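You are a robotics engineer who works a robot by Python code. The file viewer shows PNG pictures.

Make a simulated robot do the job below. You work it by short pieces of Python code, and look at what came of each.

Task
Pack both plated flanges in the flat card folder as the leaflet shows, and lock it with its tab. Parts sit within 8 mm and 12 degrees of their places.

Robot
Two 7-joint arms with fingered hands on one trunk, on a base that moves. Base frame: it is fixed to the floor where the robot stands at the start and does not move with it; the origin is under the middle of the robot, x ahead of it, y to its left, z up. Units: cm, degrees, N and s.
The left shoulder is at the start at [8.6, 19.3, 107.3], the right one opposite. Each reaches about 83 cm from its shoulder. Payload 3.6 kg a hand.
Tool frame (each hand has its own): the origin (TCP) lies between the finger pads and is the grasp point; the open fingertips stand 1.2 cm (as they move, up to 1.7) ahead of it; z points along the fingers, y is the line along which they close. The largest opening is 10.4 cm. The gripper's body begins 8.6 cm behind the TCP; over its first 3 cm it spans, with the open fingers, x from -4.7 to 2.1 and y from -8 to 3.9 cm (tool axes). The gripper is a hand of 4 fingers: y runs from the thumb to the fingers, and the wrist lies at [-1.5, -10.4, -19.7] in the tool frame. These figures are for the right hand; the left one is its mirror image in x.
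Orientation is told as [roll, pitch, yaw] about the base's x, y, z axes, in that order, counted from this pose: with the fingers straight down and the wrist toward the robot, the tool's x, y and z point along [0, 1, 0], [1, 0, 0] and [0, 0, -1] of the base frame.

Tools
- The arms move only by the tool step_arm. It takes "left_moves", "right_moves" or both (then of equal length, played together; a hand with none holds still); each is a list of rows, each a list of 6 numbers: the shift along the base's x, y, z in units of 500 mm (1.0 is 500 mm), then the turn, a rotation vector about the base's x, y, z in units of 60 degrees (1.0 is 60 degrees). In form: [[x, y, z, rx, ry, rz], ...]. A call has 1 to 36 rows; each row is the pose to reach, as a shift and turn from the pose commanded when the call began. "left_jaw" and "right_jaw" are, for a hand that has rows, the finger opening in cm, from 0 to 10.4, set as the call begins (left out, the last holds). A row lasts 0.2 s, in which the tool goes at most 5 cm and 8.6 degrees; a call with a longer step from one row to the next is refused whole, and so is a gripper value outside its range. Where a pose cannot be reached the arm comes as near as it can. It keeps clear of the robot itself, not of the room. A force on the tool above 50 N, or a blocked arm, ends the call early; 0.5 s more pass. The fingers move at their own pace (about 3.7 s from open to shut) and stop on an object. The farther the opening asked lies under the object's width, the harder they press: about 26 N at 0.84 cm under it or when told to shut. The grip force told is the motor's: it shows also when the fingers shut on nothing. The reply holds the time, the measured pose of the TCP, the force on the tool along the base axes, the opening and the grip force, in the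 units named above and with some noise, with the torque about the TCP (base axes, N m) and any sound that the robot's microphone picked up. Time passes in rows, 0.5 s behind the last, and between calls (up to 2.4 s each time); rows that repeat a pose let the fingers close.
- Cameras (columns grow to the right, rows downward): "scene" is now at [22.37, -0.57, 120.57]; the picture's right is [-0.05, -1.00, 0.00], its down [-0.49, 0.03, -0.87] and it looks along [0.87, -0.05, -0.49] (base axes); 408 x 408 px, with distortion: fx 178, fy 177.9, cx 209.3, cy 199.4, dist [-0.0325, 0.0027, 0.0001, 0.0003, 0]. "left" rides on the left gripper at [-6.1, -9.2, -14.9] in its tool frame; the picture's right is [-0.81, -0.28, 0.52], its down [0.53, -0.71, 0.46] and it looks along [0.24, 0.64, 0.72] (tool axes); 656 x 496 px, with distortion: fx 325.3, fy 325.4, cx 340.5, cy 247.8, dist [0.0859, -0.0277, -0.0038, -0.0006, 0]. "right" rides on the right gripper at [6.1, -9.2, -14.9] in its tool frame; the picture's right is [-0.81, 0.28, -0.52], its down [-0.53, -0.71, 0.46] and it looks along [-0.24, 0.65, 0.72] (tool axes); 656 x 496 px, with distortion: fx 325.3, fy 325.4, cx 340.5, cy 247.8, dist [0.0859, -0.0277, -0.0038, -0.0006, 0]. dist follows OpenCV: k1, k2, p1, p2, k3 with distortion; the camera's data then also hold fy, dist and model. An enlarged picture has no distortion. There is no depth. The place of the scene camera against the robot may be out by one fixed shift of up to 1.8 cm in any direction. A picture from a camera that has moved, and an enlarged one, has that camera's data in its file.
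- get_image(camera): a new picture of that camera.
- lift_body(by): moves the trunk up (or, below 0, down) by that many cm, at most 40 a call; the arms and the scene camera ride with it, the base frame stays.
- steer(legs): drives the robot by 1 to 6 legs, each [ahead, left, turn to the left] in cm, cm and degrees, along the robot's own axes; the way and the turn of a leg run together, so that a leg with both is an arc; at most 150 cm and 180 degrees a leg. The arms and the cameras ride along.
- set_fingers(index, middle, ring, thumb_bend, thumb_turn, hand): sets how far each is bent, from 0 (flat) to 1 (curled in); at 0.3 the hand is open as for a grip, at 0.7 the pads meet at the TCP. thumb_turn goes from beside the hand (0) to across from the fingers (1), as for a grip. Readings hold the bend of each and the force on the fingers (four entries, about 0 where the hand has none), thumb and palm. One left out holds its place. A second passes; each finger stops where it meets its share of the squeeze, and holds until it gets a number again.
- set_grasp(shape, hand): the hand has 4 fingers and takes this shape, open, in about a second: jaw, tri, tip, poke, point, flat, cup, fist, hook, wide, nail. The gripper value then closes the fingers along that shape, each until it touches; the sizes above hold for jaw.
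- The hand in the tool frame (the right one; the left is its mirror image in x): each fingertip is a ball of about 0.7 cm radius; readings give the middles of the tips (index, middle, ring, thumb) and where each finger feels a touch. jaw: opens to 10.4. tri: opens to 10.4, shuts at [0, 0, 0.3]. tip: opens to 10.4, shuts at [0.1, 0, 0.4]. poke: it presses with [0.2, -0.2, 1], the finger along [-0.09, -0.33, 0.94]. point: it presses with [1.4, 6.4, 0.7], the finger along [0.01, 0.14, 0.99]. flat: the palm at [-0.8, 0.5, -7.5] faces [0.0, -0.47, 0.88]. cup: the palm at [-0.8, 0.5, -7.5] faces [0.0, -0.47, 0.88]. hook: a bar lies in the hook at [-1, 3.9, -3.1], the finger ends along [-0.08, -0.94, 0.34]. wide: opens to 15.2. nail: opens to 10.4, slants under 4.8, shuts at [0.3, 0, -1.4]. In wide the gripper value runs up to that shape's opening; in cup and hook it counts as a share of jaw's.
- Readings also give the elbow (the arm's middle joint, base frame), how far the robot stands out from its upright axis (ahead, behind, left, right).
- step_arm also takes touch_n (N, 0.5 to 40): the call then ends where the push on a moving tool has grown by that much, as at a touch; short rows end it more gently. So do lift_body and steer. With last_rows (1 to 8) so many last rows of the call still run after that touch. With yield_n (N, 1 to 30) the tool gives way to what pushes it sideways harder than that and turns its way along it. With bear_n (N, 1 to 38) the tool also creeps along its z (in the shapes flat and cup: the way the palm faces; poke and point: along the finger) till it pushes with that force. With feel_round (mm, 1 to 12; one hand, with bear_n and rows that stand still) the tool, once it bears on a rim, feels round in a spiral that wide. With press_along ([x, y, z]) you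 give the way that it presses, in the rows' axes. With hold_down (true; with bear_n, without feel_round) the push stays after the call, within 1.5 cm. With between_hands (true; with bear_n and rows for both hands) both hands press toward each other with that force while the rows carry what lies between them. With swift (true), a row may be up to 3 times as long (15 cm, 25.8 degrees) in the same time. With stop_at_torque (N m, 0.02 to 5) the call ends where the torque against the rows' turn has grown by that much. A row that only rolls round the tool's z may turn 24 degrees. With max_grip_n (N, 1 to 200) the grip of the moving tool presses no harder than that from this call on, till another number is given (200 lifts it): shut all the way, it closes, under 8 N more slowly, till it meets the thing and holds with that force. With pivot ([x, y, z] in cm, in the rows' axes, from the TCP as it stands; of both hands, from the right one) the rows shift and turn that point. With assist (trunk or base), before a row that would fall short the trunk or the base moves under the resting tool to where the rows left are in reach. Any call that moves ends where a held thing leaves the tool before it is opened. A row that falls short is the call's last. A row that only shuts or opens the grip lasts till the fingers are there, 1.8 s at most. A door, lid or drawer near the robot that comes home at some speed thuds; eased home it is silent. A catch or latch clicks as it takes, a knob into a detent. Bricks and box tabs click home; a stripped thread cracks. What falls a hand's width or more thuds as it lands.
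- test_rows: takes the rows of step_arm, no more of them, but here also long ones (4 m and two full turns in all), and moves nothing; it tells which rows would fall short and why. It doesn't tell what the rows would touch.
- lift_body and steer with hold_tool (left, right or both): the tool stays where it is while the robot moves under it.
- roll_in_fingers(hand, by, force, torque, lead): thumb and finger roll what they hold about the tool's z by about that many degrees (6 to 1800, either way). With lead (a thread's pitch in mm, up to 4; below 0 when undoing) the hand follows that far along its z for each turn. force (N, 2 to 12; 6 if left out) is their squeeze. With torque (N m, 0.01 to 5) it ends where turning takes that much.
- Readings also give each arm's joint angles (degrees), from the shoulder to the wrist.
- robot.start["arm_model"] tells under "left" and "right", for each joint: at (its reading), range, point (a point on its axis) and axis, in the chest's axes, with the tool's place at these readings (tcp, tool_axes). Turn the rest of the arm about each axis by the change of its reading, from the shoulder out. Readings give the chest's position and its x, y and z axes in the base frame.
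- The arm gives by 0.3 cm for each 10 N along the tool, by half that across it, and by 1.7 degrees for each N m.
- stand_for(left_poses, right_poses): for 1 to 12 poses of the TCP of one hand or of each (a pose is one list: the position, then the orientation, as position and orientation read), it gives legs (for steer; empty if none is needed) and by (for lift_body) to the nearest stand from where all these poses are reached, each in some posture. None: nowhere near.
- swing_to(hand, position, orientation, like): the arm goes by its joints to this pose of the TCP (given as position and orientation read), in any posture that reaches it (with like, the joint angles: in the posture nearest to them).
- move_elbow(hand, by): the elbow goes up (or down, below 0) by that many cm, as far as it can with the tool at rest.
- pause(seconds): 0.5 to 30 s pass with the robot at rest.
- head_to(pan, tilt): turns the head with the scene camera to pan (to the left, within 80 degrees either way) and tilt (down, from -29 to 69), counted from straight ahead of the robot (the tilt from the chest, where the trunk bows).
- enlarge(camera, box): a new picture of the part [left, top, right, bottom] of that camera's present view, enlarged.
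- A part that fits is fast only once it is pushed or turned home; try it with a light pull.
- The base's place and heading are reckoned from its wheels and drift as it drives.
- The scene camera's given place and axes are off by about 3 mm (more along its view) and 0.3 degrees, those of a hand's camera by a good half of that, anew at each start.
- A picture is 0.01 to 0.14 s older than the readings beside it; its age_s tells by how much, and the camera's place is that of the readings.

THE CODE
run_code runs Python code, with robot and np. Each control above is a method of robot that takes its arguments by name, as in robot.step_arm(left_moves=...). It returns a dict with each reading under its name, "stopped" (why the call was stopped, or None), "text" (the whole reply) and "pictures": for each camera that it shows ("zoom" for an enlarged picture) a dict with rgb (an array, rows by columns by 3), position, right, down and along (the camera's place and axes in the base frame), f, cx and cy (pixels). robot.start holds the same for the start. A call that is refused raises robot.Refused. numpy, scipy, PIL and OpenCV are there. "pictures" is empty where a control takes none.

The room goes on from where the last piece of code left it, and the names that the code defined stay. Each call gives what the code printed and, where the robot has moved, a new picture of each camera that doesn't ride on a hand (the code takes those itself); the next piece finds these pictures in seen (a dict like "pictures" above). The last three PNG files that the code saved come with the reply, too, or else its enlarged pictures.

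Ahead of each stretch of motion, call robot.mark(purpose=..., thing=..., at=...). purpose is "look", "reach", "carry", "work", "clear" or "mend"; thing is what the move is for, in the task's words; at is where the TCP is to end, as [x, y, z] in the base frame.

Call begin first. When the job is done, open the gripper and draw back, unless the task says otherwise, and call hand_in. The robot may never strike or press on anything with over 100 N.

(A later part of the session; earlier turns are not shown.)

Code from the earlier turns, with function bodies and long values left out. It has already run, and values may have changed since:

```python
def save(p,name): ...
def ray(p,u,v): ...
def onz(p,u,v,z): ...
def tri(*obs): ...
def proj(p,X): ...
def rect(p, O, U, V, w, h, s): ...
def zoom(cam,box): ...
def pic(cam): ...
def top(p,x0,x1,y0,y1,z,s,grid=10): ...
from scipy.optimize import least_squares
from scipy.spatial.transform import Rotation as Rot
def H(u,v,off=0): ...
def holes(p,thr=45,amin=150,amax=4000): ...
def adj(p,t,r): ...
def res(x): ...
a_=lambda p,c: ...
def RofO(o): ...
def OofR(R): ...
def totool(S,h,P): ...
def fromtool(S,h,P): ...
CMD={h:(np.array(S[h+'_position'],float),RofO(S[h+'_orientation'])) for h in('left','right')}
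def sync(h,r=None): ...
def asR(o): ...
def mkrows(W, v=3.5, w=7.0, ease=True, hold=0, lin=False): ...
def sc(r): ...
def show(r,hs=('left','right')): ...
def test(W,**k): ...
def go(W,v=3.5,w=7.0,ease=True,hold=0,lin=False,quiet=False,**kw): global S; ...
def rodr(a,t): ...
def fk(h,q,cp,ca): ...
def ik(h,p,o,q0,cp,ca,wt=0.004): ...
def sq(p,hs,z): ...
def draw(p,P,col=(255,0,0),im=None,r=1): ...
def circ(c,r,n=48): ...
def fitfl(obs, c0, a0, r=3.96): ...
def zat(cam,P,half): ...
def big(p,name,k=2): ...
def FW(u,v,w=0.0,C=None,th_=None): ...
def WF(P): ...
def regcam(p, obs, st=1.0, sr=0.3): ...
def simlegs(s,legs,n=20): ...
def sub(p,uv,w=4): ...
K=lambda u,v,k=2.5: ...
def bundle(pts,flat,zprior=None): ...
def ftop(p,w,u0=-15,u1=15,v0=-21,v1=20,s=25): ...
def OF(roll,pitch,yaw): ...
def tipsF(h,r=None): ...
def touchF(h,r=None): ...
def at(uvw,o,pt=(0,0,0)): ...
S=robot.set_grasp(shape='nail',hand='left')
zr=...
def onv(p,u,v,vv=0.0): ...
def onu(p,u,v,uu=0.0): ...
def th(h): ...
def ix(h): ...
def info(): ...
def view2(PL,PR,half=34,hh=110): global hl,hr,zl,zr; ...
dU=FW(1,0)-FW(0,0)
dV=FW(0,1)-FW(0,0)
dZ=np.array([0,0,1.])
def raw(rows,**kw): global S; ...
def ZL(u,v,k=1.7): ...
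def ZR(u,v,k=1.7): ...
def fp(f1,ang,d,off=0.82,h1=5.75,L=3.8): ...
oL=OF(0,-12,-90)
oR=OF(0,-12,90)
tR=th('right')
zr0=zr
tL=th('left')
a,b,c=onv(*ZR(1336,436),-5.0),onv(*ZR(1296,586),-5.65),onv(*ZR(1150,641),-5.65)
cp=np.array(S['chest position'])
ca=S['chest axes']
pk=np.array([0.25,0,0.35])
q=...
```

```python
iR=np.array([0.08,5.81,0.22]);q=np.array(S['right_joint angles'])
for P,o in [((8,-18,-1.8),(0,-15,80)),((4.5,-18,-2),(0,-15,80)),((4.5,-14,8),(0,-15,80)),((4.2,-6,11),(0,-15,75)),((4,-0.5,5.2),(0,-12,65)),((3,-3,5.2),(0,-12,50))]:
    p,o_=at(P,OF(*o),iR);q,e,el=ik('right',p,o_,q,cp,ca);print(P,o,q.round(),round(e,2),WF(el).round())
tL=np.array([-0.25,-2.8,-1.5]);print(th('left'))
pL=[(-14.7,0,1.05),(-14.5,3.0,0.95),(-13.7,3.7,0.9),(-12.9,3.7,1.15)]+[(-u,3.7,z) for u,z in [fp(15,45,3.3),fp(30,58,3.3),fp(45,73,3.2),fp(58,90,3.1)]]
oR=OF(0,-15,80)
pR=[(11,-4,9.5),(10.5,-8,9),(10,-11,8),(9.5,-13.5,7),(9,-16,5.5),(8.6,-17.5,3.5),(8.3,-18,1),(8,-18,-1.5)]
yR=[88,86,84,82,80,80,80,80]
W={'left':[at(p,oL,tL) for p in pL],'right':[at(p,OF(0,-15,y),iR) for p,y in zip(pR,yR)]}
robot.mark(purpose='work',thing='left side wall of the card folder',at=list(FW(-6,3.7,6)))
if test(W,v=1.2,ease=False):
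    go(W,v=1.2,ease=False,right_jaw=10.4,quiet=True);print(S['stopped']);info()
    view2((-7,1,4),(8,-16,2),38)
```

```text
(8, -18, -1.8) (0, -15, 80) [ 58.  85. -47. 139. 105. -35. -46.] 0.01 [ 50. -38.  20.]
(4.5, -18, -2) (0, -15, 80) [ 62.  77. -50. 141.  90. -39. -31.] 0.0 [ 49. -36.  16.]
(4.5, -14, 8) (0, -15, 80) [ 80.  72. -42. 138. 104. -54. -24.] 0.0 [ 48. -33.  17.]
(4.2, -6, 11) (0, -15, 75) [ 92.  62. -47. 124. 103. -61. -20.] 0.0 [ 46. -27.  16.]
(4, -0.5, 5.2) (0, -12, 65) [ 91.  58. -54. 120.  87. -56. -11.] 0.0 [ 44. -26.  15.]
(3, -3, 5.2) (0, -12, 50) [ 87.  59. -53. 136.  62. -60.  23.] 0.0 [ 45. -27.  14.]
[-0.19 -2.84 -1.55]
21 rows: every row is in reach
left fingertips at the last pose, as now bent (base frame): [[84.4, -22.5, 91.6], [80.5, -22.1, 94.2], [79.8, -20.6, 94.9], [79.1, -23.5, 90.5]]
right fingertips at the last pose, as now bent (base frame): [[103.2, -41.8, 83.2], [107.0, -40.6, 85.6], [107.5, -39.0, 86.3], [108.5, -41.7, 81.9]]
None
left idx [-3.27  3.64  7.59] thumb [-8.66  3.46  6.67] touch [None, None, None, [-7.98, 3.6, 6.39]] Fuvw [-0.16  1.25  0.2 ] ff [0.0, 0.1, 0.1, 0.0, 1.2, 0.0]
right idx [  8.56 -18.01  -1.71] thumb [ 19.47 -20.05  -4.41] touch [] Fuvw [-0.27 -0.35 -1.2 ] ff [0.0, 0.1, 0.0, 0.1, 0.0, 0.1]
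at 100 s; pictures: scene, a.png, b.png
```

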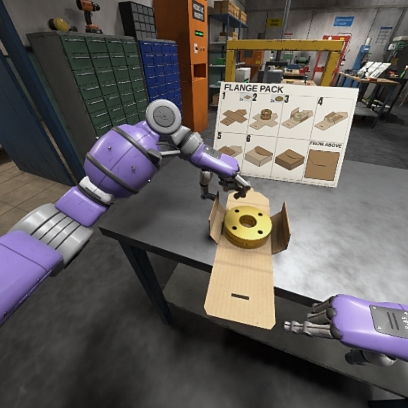

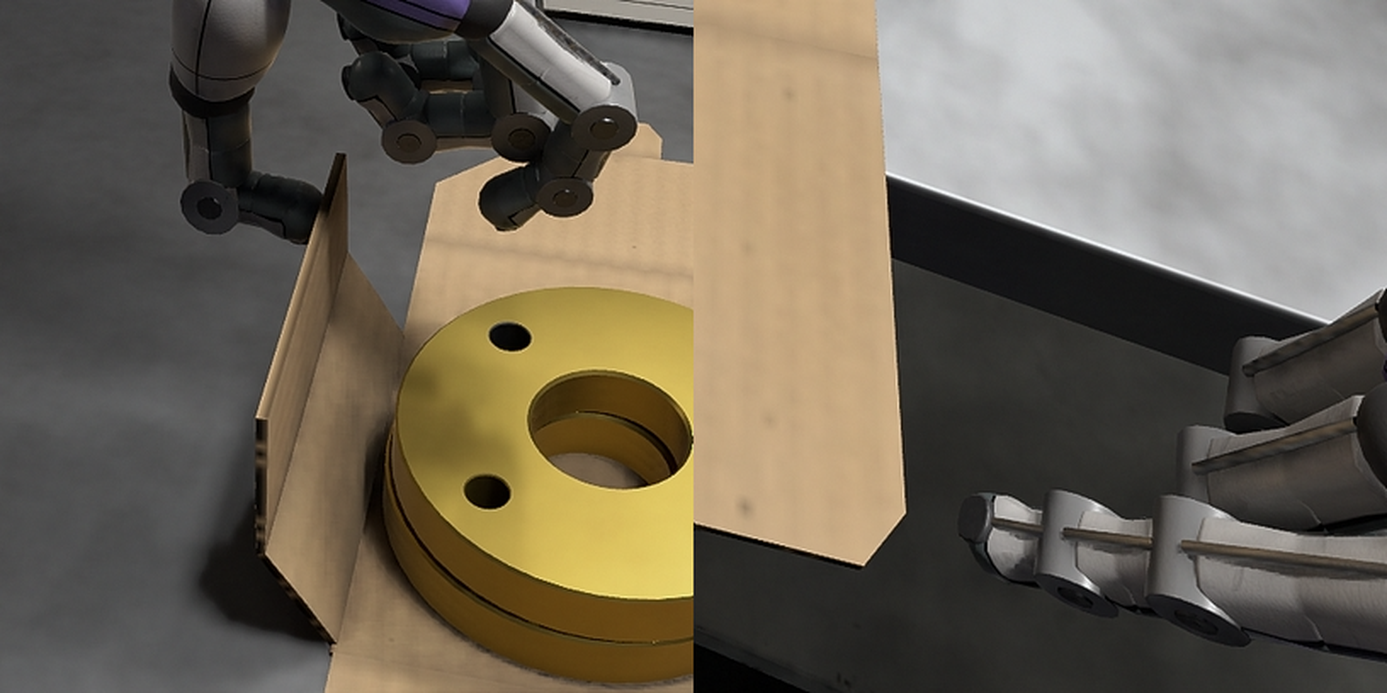

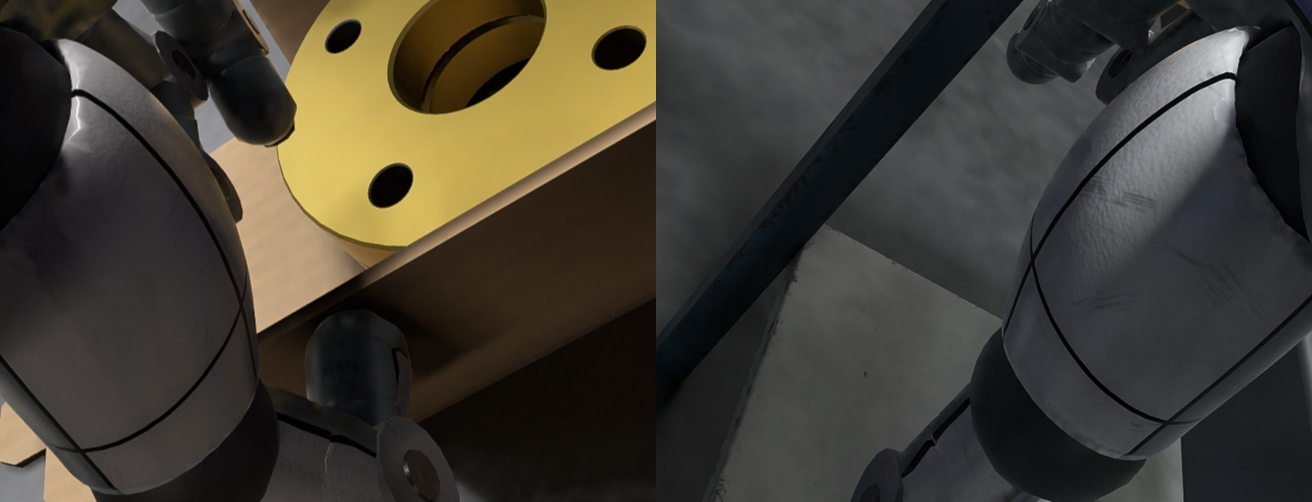

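```python
print(onv(*ZL(261,419),-5.0),onv(*ZL(262,553),-5.65),onv(*ZL(333,643),-5.65))
t0=th('left');t1=np.array([-0.04,-5.89,0.18]);wp=[]
for i in range(1,13):
    s=i/12;tt=t0+(t1-t0)*[s,s,max(0,(s-0.12)/0.88)]
    wp.append(at((-8.66+2.3*s,3.6,6.5+0.2*s),OF(0,-12-6*s,-90),tt))
def rowsof(h,wp):
    p0,R_=CMD[h];return np.array([np.r_[p-p0,Rot.from_matrix(asR(o)@R_.T).as_rotvec(degrees=True)] for p,o in wp])
def gorows(W,**kw):
    global S
    S=robot.step_arm(**{h+'_moves':sc(rowsof(h,wp)) for h,wp in W.items()},**kw)
    for h,wp in W.items():
        if S['stopped']: sync(h)
        else: CMD[h]=(np.array(wp[-1][0]),asR(wp[-1][1]))
    print('t',S['time'],'stopped',S['stopped'],{k:S[k] for k in S if k not in robot.start and not k.endswith('touch') and 'allow' not in k})
print(CMD['left'][0]-S['left_position'],CMD['right'][0]-S['right_position'])
gorows({'left':wp},left_jaw=10.4);info();print(S['left_fingertips'],S['left_width'])
view2((-5,1,5),(5,1,5),38)
```

```text
[-7.98 -5.    7.21] [-7.81 -5.65  3.31] [-6.   -5.65  0.3 ]
[ 0.06  0.04 -0.09] [-0.22  0.08 -0.05]
t 104.5 stopped None {}
left idx [ 4.57  3.68 10.27] thumb [-6.15  3.36  6.81] touch [None, None, None, [-5.68, 3.4, 6.59]] Fuvw [-1.75 -0.06 -0.7 ] ff [0.1, 0.1, 0.1, 0.0, 1.2, 0.0]
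right idx [  8.56 -17.99  -1.71] thumb [ 19.47 -20.03  -4.41] touch [] Fuvw [-0.35 -0.24 -0.7 ] ff [0.0, 0.1, 0.0, 0.1, 0.0, 0.0]
[[0.03, 5.71, 0.23], [0.9, -0.43, -4.76], [2.51, -0.72, -5.61], [-0.32, -5.55, 0.22]] 9.21
at 109 s; pictures: scene, a.png, b.png
```

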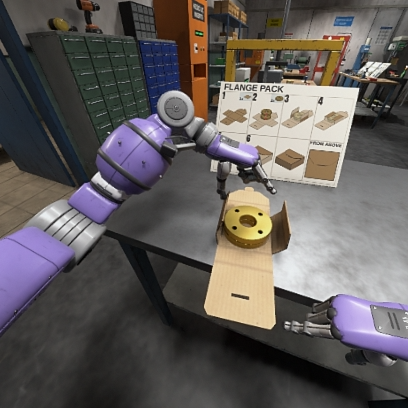

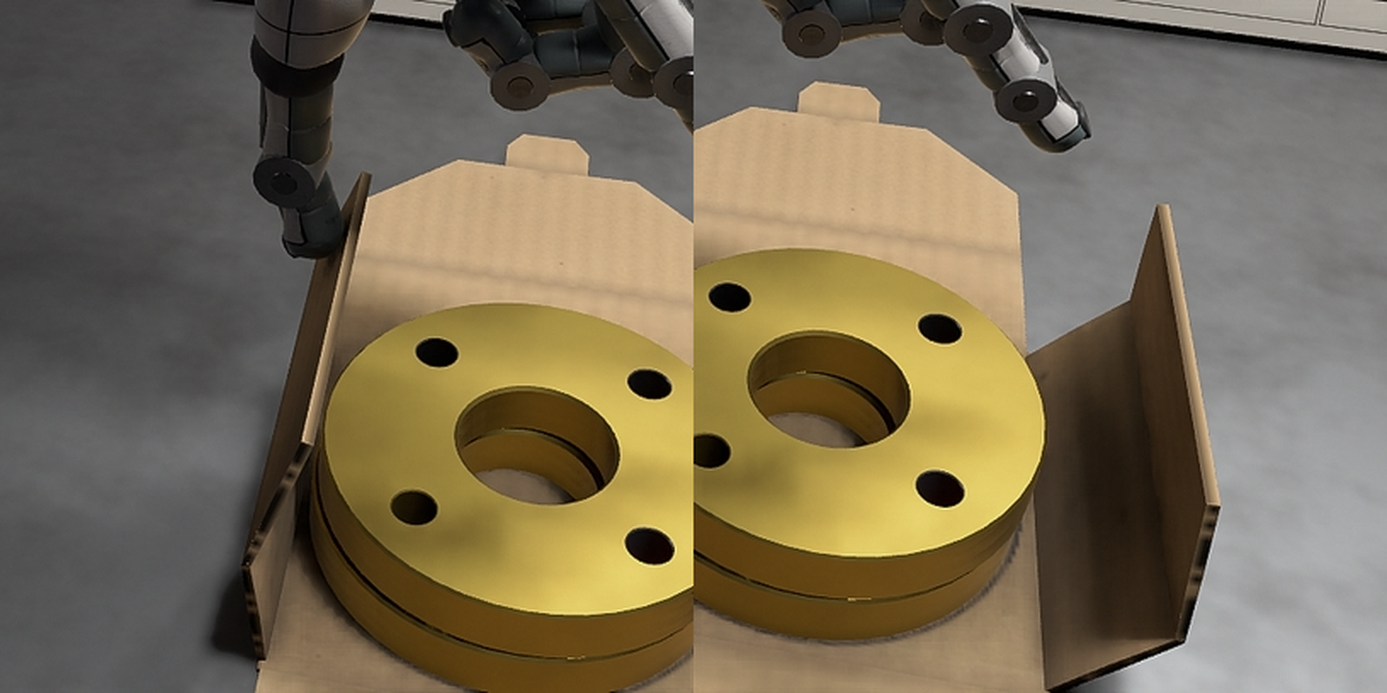

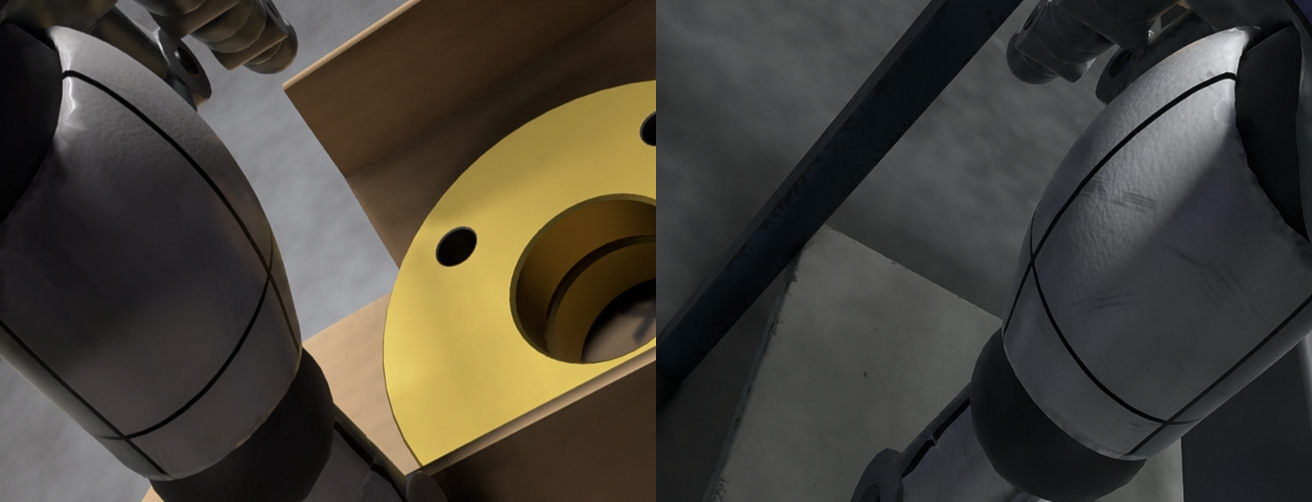

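```python
r=robot.get_image(camera='scene');print([k for k in r][:12])
if 'left_fingertips' in r: S=r;info();print(S['left_fingertips'],S['left_width'])
print(onv(*ZL(305,444),-5.0),onv(*ZL(248,567),-5.65),onv(*ZL(260,657),-5.65))
print(onv(*ZR(1213,505),-5.0),onv(*ZR(1181,640),-5.65))
tL=np.array([-0.25,-5.85,0.2])
wp=[at((-4.8,3.7,6.85),OF(0,-18,-90),tL),at((-3.5,3.7,6.4),OF(0,-17,-90),tL),at((-2.8,3.7,5.6),OF(0,-15,-90),tL),at((-2.6,3.7,5.25),OF(0,-10,-90),tL)]
robot.mark(purpose='work',thing='side flaps of the card folder',at=list(FW(0,3.8,5.2)))
go({'left':wp},v=0.8,w=3,quiet=True);info();view2((-5,1,5),(5,1,5),38)
```

```text
['stopped', 'text', 'taken', 'pictures']
[-5.33 -5.    7.51] [-6.39 -5.65  3.76] [-5.99 -5.65  0.38]
[ 7.87 -5.    6.94] [ 8.2  -5.65  3.07]
left idx [8.68 4.34 7.41] thumb [-2.59  4.23  5.52] touch [None, None, None, [-2.36, 4.17, 5.0]] Fuvw [-1.78 -0.77  1.1 ] ff [0.1, 0.0, 0.1, 0.1, 2.4, 0.1]
right idx [  8.56 -18.    -1.71] thumb [ 19.47 -20.04  -4.41] touch [] Fuvw [-0.04  0.82  0.2 ] ff [0.0, 0.1, 0.0, 0.0, 0.0, 0.0]
at 117 s; pictures: scene, a.png, b.png
```

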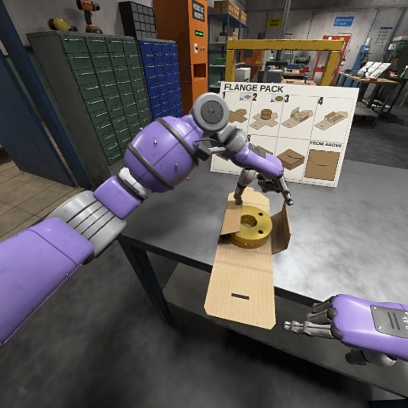

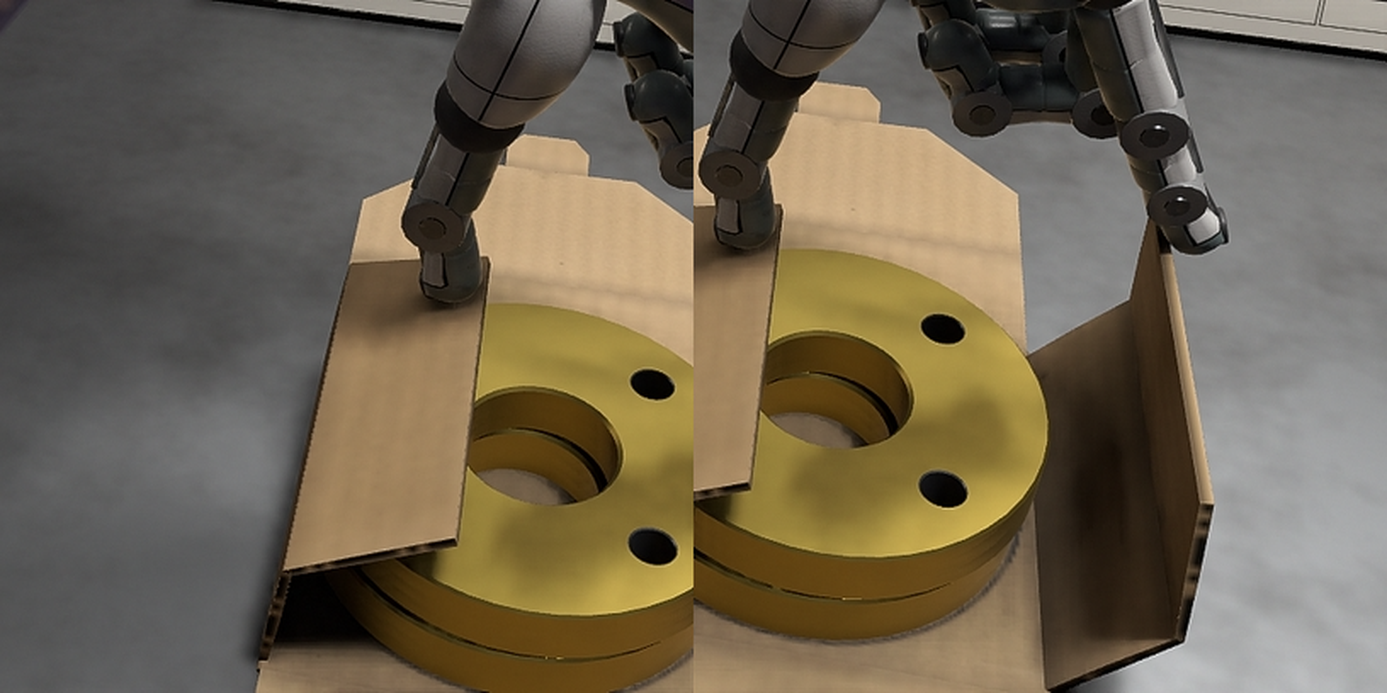

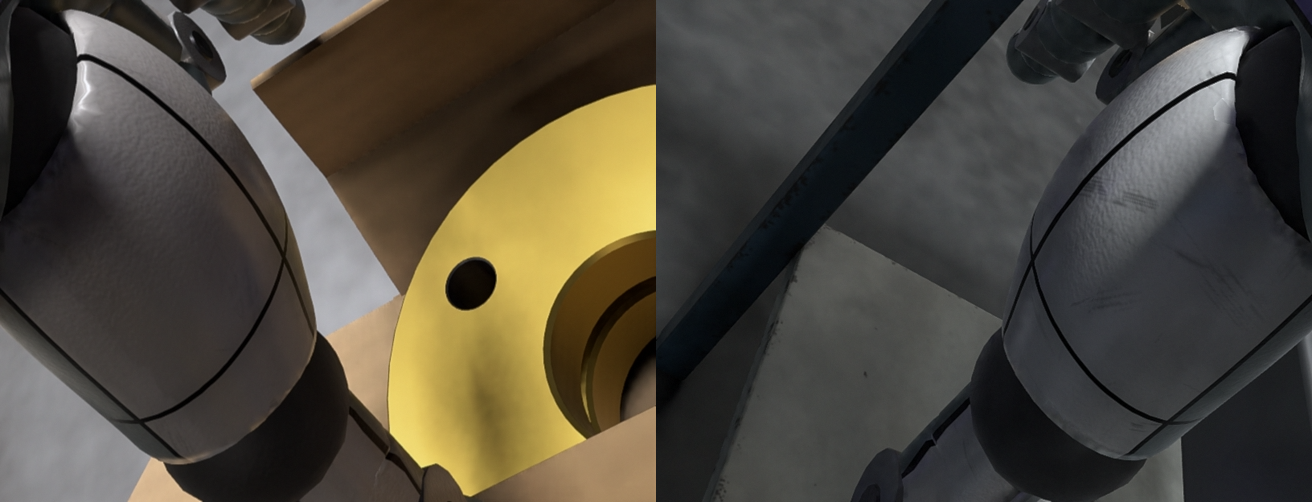

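```python
print(S['left_fingertips'],S['left_width'],CMD['left'][0]-S['left_position'])
wp=[at((-2.3,3.6,5.15),OF(0,-8,-90),tL),at((-2.3,3.6,5.1),OF(0,-5.5,-90),tL),at((-2.35,3.6,5.1),OF(0,-4,-90),tL)]
gorows({'left':wp});info()
def span(a,b,v,tz=0.25,roll=0):
    # thumb at a=(u,z), index at b=(u,z)
    pit=-np.degrees(np.arctan2(b[1]-a[1],b[0]-a[0]))
    return at(((a[0]+b[0])/2,v,(a[1]+b[1])/2),OF(roll,pit,-90),(-0.1,0,tz))
view2((-5,1,5),(6,1,5),30)
```

```text
[[0.03, 5.71, 0.23], [0.9, -0.43, -4.76], [2.51, -0.72, -5.61], [-0.05, -5.72, 0.08]] 9.12 [ 0.17 -0.32 -0.16]
t 120.1 stopped None {}
left idx [9.22 4.02 6.16] thumb [-2.07  3.92  5.36] touch [[8.26, 3.9, 6.91], None, None, [-1.94, 4.12, 4.84]] Fuvw [-0.23 -0.16  1.9 ] ff [0.6, 0.0, 0.1, 0.1, 1.9, 0.0]
right idx [  8.58 -18.    -1.71] thumb [ 19.49 -20.05  -4.41] touch [] Fuvw [ 0.26 -0.25 -0.2 ] ff [0.0, 0.1, 0.0, 0.0, 0.0, 0.0]
at 124 s; pictures: scene, a.png, b.png
```

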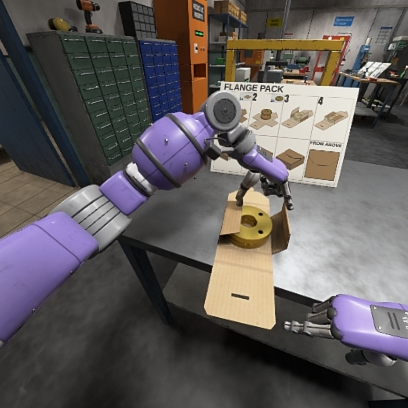

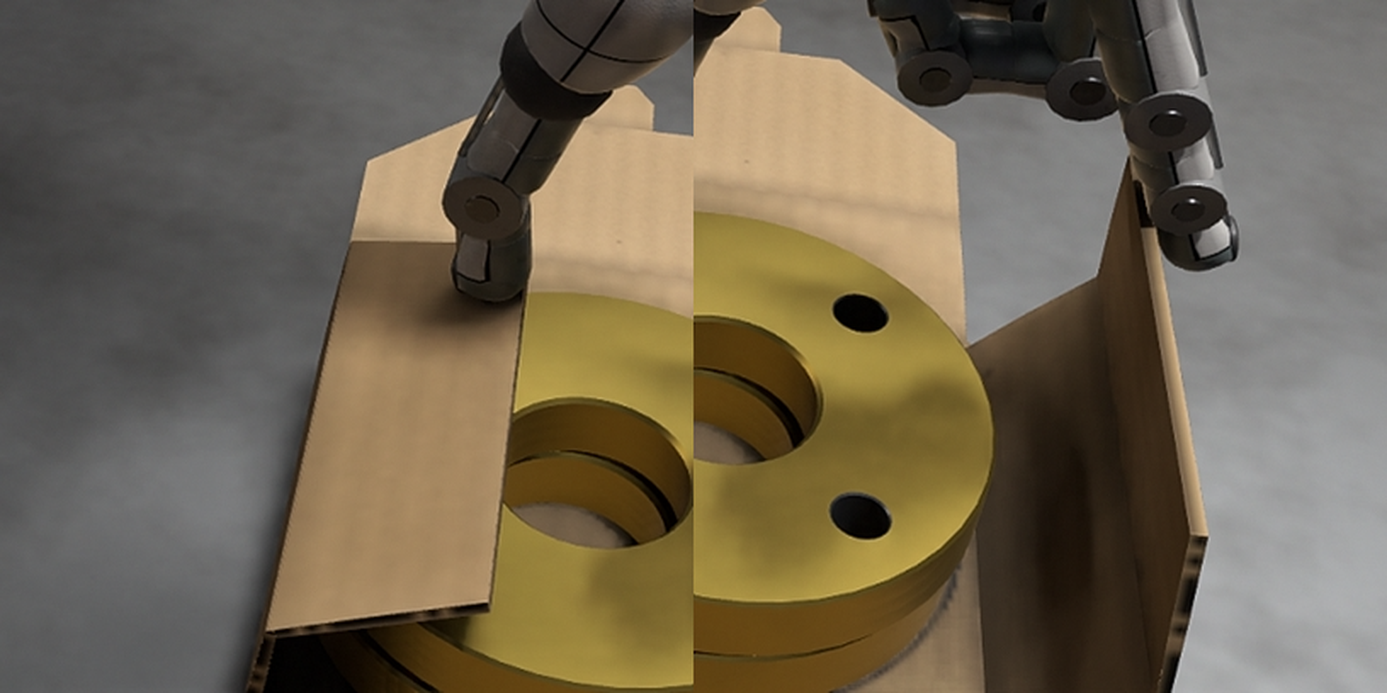

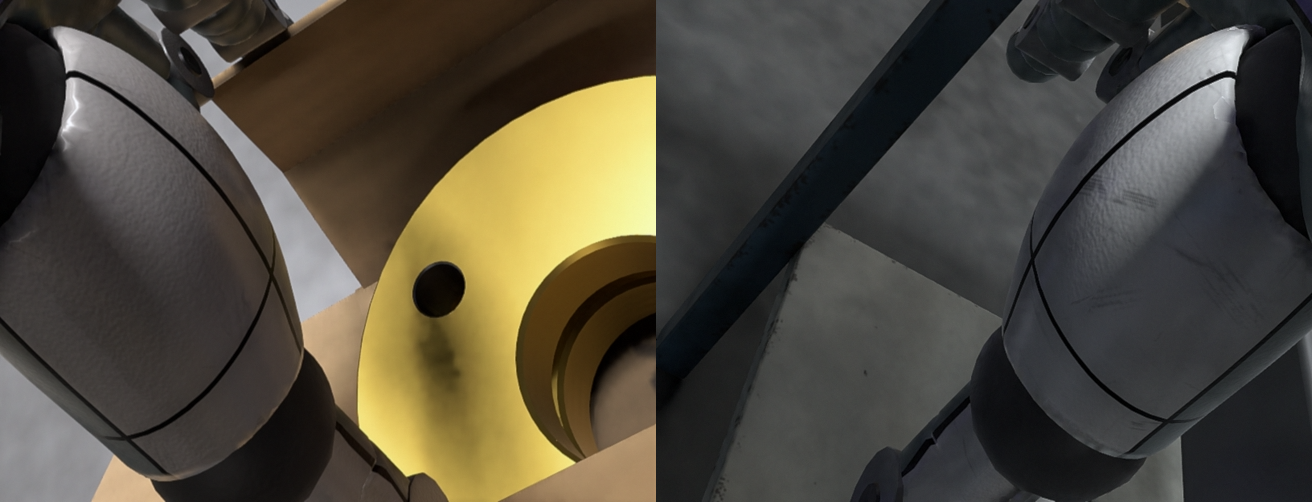

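```python
gorows({'left':[span((-2.8,5.25),(8.5,6.15),3.7,0.15),span((-3.3,5.4),(8.0,6.25),3.8,0.15)]});info()
wp=[span((-3.35,5.4+0.3*s),(8.0-2.8*min(1,s*1.15),6.25+0.3*s),3.8,0.2) for s in np.arange(1,7)/6]
gorows({'left':wp},left_jaw=7.0);info();print(S['left_fingertips'],S['left_width'])
view2((-3,0,5),(4,0,5),32)
```

```text
t 127.1 stopped None {}
left idx [8.11 3.97 6.39] thumb [-3.16  3.81  5.48] touch [[7.18, 3.82, 6.98], None, None, [-2.86, 3.74, 4.88]] Fuvw [0.37 1.35 2.2 ] ff [0.3, 0.0, 0.1, 0.1, 1.8, 0.0]
right idx [  8.58 -18.    -1.72] thumb [ 19.49 -20.05  -4.42] touch [] Fuvw [ 0.75 -0.35 -0.4 ] ff [0.0, 0.0, 0.1, 0.0, 0.1, 0.0]
t 128.9 stopped stopped in row 6 (left hand): the held thing left the tool; the commanded pose is now the measured one {'stopped in row 6 (left hand)': 'the held thing left the tool; the commanded pose is now the measured one'}
left idx [3.54 3.9  5.92] thumb [-1.78  3.97  5.92] touch [[3.27, 3.86, 5.43], None, None, None] Fuvw [ 0.47 -0.19  2.2 ] ff [1.5, 0.1, 0.0, 0.0, 0.1, 0.1]
right idx [  8.57 -18.    -1.71] thumb [ 19.48 -20.05  -4.41] touch [] Fuvw [-0.25 -0.26  0.5 ] ff [0.1, 0.1, 0.1, 0.0, 0.0, 0.0]
[[-0.06, 2.68, 0.8], [0.88, -0.3, -5.37], [2.51, -0.59, -6.11], [0.01, -2.61, 0.27]] 8.4
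at 133 s; pictures: scene, a.png, b.png
```

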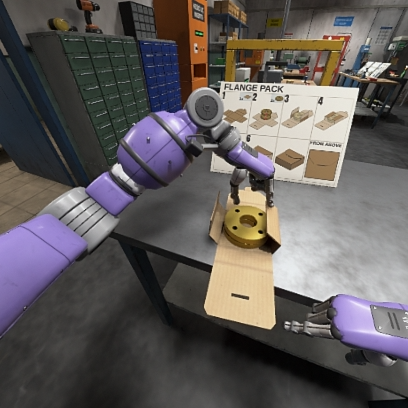

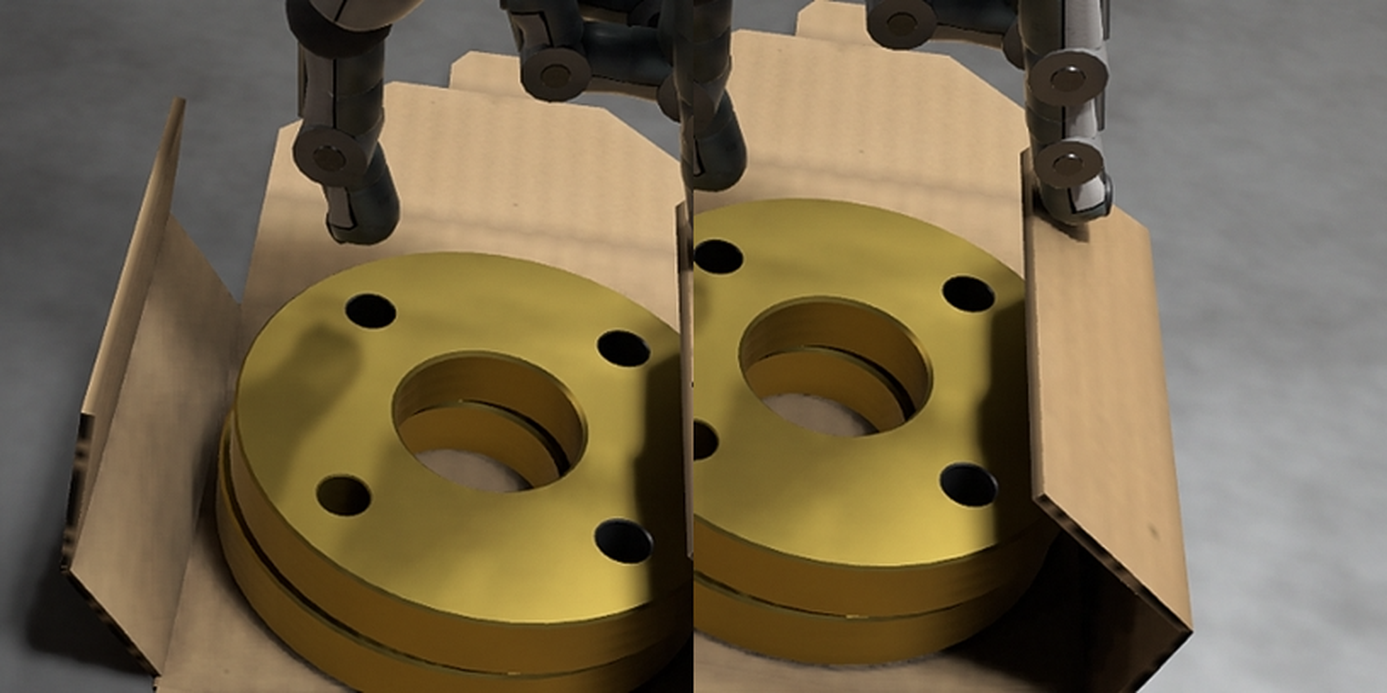

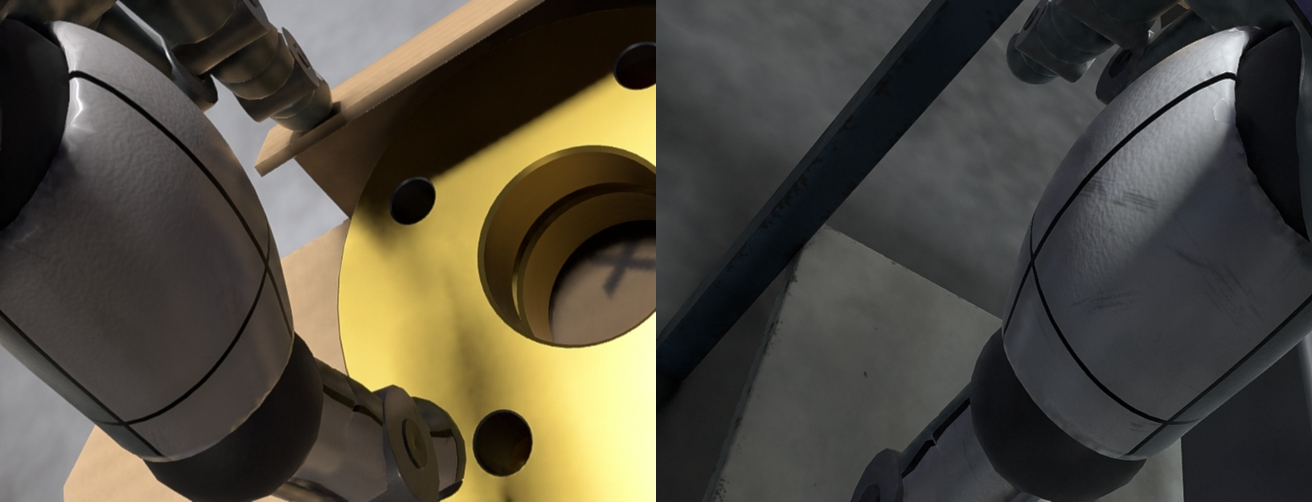

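```python
import re,ast
def nowtips():
    t=robot.test_rows(left_moves=[[0]*6],right_moves=[[0]*6])['text']
    return [WF(ast.literal_eval(l.split('frame): ')[1])) for l in t.split('\n') if 'fingertips' in l]
print(nowtips());show(S,['left'])
print(onv(*ZL(87,415),-5.0),onv(*ZL(68,570),-5.65),onv(*ZL(158,675),-5.65))
print(onv(*ZR(1040,496),-5.0),onv(*ZR(1186,630),-5.65))
```

```text
[array([[ 4.93,  3.84,  6.15],
       [-0.08,  4.82, 11.45],
       [-0.37,  6.41, 12.25],
       [-2.92,  3.85,  5.75]]), array([[  8.46, -18.06,  -1.75],
       [ 15.44, -18.31,   1.65],
       [ 16.24, -16.84,   2.35],
       [ 19.41, -19.91,  -4.45]])]
t 128.9 stopped: stopped in row 6 (left hand): the held thing left the tool; the commanded pose is now the measured one []
left pos [88.32, -21.58, 90.5] ori [0.0, -5.7, 11.2] F [0.5, -0.1, 2.2] T [0.01, -0.06, -0.01] w 8.4 g 4.7 ff [1.5, 0.1, 0.0, 0.0, 0.1, 0.1]
   tips [[-0.06, 2.68, 0.8], [0.88, -0.3, -5.37], [2.51, -0.59, -6.11], [0.01, -2.61, 0.27]] bend [0.49, 0.97, 0.99, 0.57, 1.0]
   q [98.3, 18.7, -43.6, 82.5, 85.6, -87.7, -38.8] elbow [64.07, -45.73, 96.03]
    left_touch [[-0.1, 2.36, 1.26], None, None, None]
    left joints allow a turn about the tool's z of [70.0, -220.0]
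    stopped in row 6 (left hand) the held thing left the tool; the commanded pose is now the measured one
[-7.67 -5.    7.09] [-7.89 -5.65  3.21] [-5.97 -5.65  0.29]
[ 3.73 -5.    6.05] [ 6.85 -5.65  3.74]
at 135 s; pictures: scene
```

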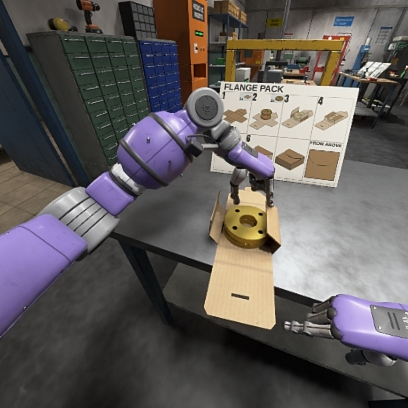

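```python
robot.mark(purpose='mend',thing='side flaps of the card folder',at=list(FW(0,3.9,5.3)))
S=robot.set_fingers(index=0.33,thumb_bend=0.19,hand='left');sync('left');show(S,['left']);info()
view2((-5,0,5),(4,0,5),32)
```

```text
t 137.1 stopped: None []
left pos [88.35, -21.6, 90.51] ori [0.0, -5.6, 11.2] F [1.0, 0.0, 0.1] T [0.01, -0.05, -0.03] w 10.36 g 0.3 ff [1.0, 0.1, 0.0, 0.0, 0.1, 0.0]
   tips [[-0.13, 5.11, 0.52], [0.84, -0.36, -5.11], [2.47, -0.69, -5.88], [0.38, -6.83, -0.26]] bend [0.35, 0.96, 0.97, 0.25, 0.99]
   q [98.3, 18.7, -43.6, 82.5, 85.6, -87.7, -38.7] elbow [63.99, -45.62, 96.17]
    left_mean force [0.24, 0.13, 0.63]
    left_touch [[-0.14, 4.64, 0.75], None, None, None]
left idx [5.96 3.81 6.44] thumb [-6.    4.31  6.05] touch [[5.51, 3.8, 6.17], None, None, None] Fuvw [ 0.98 -0.19  0.1 ] ff [1.0, 0.1, 0.0, 0.0, 0.1, 0.0]
right idx [  8.58 -18.    -1.71] thumb [ 19.49 -20.05  -4.41] touch [] Fuvw [-0.49  0.1  -0.3 ] ff [0.0, 0.0, 0.0, 0.0, 0.1, 0.0]
at 141 s; pictures: scene, a.png, b.png
```

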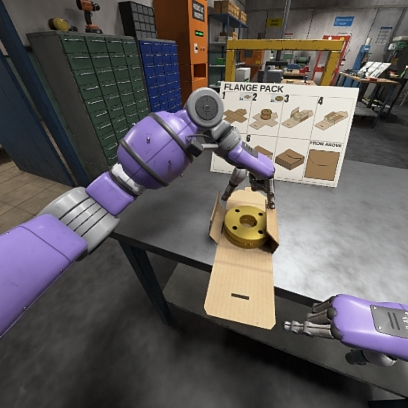

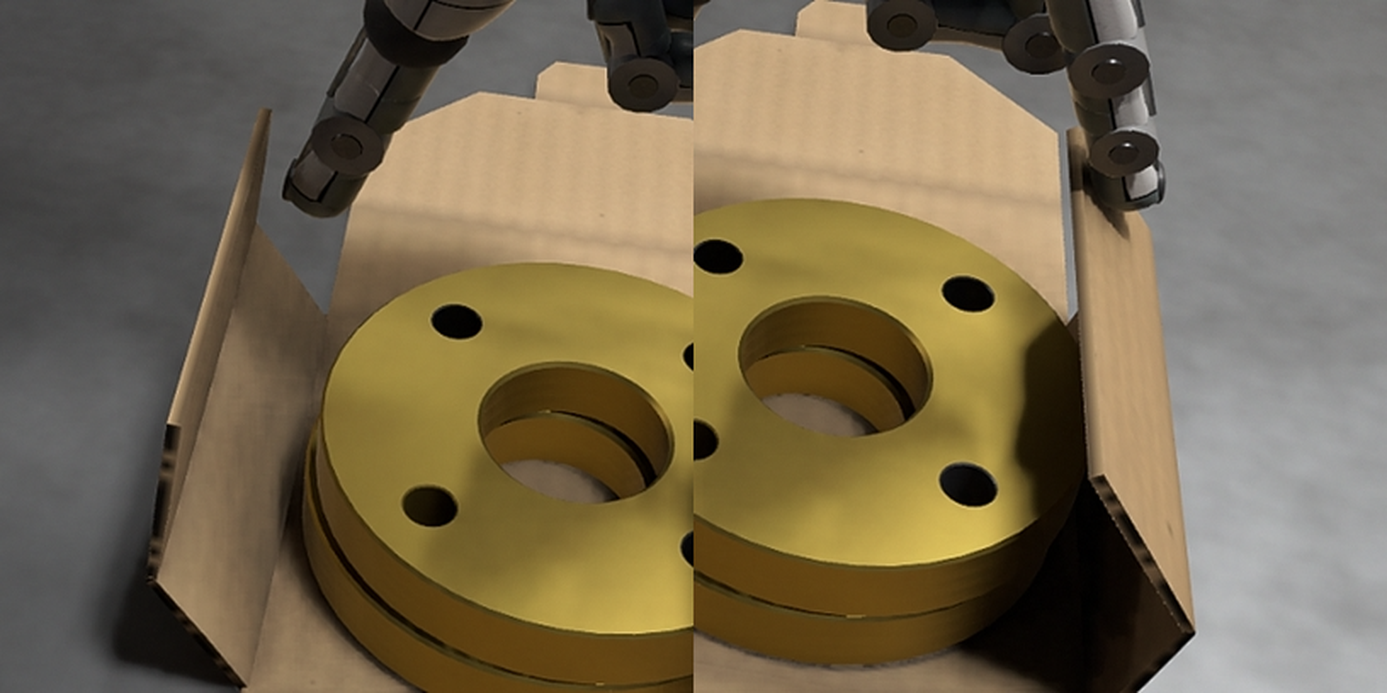

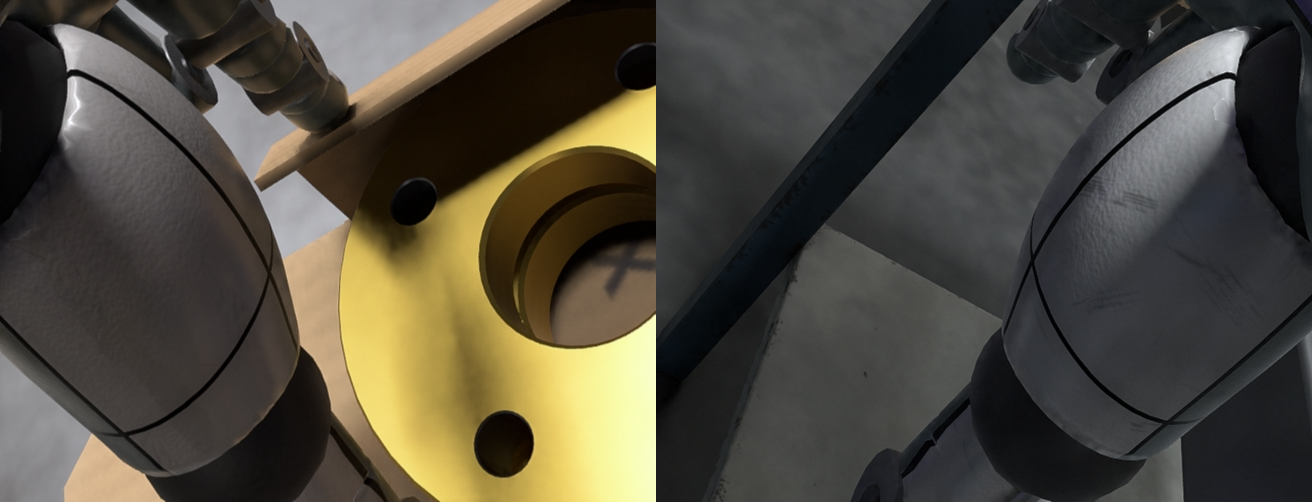

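```python
T=nowtips()[0];print(T)
iL=totool(S,'left',FW(*T[0]));tL=totool(S,'left',FW(*T[3]));print(iL,tL)
def two(pi,tv,tz,iL_=None,tL_=None,roll=0):
    a=iL if iL_ is None else iL_;b=tL if tL_ is None else tL_
    def f(x):
        o=OF(roll,x[0],x[1]);P=WF(FW(*pi)+RofO(o)@(b-a));return [P[1]-tv,P[2]-tz]
    x=least_squares(f,[0,-90]).x;o=OF(roll,x[0],x[1]);print(x,WF(FW(*pi)+RofO(o)@(b-a)))
    return at(pi,o,a)
sp=T[0][0]-T[3][0];ui=max(2.9,sp-9.35)
wp=[two((T[0][0]-0.1,3.7,6.5),6.4,6.2),two((4.6,3.7,6.45),6.7,6.2),two((ui+0.2,3.7,5.8),6.4,6.1),two((ui,3.7,5.6),5.3,6.0),two((ui+0.1,3.7,5.65),3.8,6.0)]
go({'left':wp},v=0.8,w=4,quiet=True);print(S['stopped']);info()
view2((-6,0,5),(3,0,5),32)
```

```text
[[ 6.52  4.14  6.65]
 [-0.08  4.82 11.45]
 [-0.37  6.41 12.25]
 [-6.    4.26  5.95]]
[0.2  5.69 0.37] [ 0.33 -6.83 -0.16]
[  -3.77 -101.84] [-5.82  6.4   6.2 ]
[  -3.54 -103.24] [-7.57  6.7   6.2 ]
[  -1.03 -101.84] [-8.87  6.4   6.1 ]
[ -0.57 -96.73] [-9.26  5.3   6.  ]
[ -0.8  -89.85] [-9.26  3.8   6.  ]
None
left idx [2.58 2.68 5.56] thumb [-9.13  3.79  6.06] touch [] Fuvw [ 0.57 -0.21  0.7 ] ff [0.1, 0.1, 0.1, 0.0, 0.1, 0.0]
right idx [  8.57 -17.99  -1.72] thumb [ 19.48 -20.04  -4.42] touch [] Fuvw [0.02 0.1  0.1 ] ff [0.0, 0.0, 0.0, 0.0, 0.1, 0.1]
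at 151 s; pictures: scene, a.png, b.png
```

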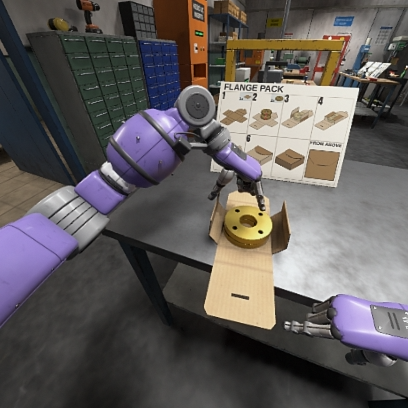

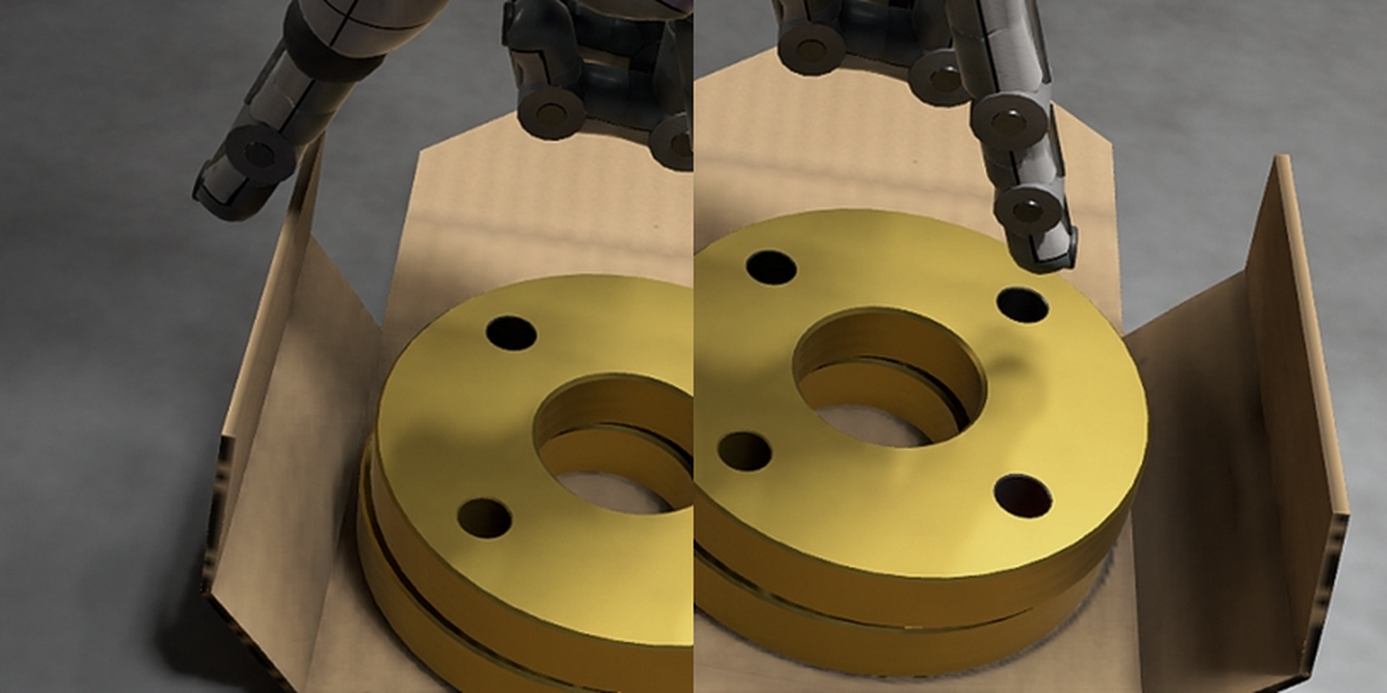

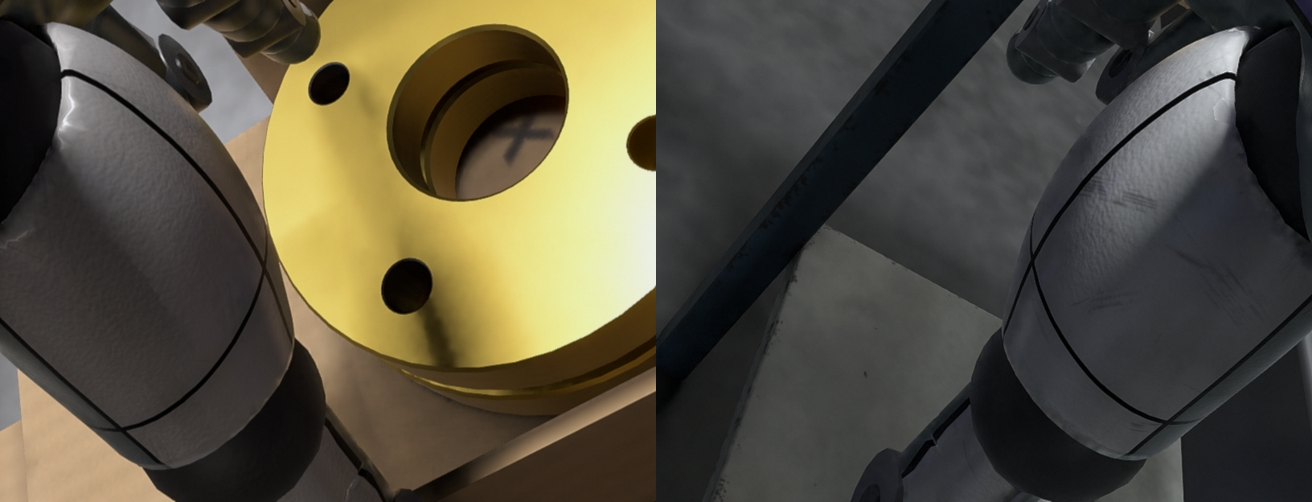

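```python
print(nowtips()[0])
S=robot.set_fingers(index=0.51,thumb_bend=0.52,hand='left');info();print(S['left_fingertips'],S['left_bend'])
iR=np.array(S['right_fingertips'][0]);oR=OF(0,-15,80)
pR=[(9.3,-17.3,2.8),(10.3,-12,5.2),(10.3,-5,5.4),(9.2,-3.5,5.4),(6.9,-3.5,5.95),(5.1,-3.5,6.05),(4.0,-3.5,5.6),(3.7,-3.5,5.0)]
pl0=CMD['left'][0]
W={'right':[at(p,oR,iR) for p in pR[:4]],'left':[(pl0+s*(-0.4*dU+0.35*dZ+0.25*dV),None) for s in (0.25,0.5,0.9,1)]}
go(W,v=2.2,quiet=True);print(S['stopped']);info();print(S['left_fingertips'])
go({'right':[at(p,oR,iR) for p in pR[4:]]},v=0.9,quiet=True);print(S['stopped']);info()
view2((-3,0,5),(4,-1,5),32)
```

```text
[[ 3.11  2.87  5.55]
 [-2.92  4.36 10.95]
 [-3.12  5.93 11.75]
 [-9.23  3.88  6.05]]
left idx [2.5  2.77 5.34] thumb [-4.13  2.56  5.91] touch [None, None, None, [-3.94, 2.89, 5.12]] Fuvw [0.55 0.2  1.8 ] ff [0.1, 0.0, 0.0, 0.1, 1.2, 0.0]
right idx [  8.57 -18.    -1.72] thumb [ 19.48 -20.05  -4.42] touch [] Fuvw [ 0.88 -0.68  0.3 ] ff [0.0, 0.1, 0.0, 0.1, 0.0, 0.1]
[[-0.7, 4.93, 0.59], [0.84, -0.36, -5.11], [2.47, -0.69, -5.88], [-0.93, -1.69, -0.08]] [0.35, 0.96, 0.97, 0.55, 0.97]
None
left idx [2.28 2.98 5.83] thumb [-6.46  3.74  5.9 ] touch [None, None, None, [-5.81, 3.68, 5.63]] Fuvw [-0.7  -0.47  0.9 ] ff [0.0, 0.1, 0.0, 0.1, 0.4, 0.0]
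right idx [ 9.14 -3.55  5.37] thumb [20.05 -5.64  2.66] touch [[8.24, -3.93, 5.12], None, None, None] Fuvw [ 0.86  0.75 -0.7 ] ff [0.3, 0.0, 0.0, 0.0, 0.0, 0.0]
[[-0.73, 5.02, 0.56], [0.84, -0.36, -5.11], [2.47, -0.69, -5.88], [0.07, -3.72, 0.38]]
None
left idx [2.84 3.   5.91] thumb [-4.35  3.31  6.19] touch [None, None, None, [-3.83, 3.19, 5.72]] Fuvw [-0.86  0.27  0.2 ] ff [0.0, 0.0, 0.0, 0.0, 0.8, 0.0]
right idx [ 3.26 -3.56  5.45] thumb [14.64 -5.69  2.22] touch [[2.99, -3.54, 4.84], None, None, None] Fuvw [ 0.1  -0.02  2.3 ] ff [1.5, 0.0, 0.0, 0.1, 0.1, 0.0]
at 164 s; pictures: scene, a.png, b.png
```

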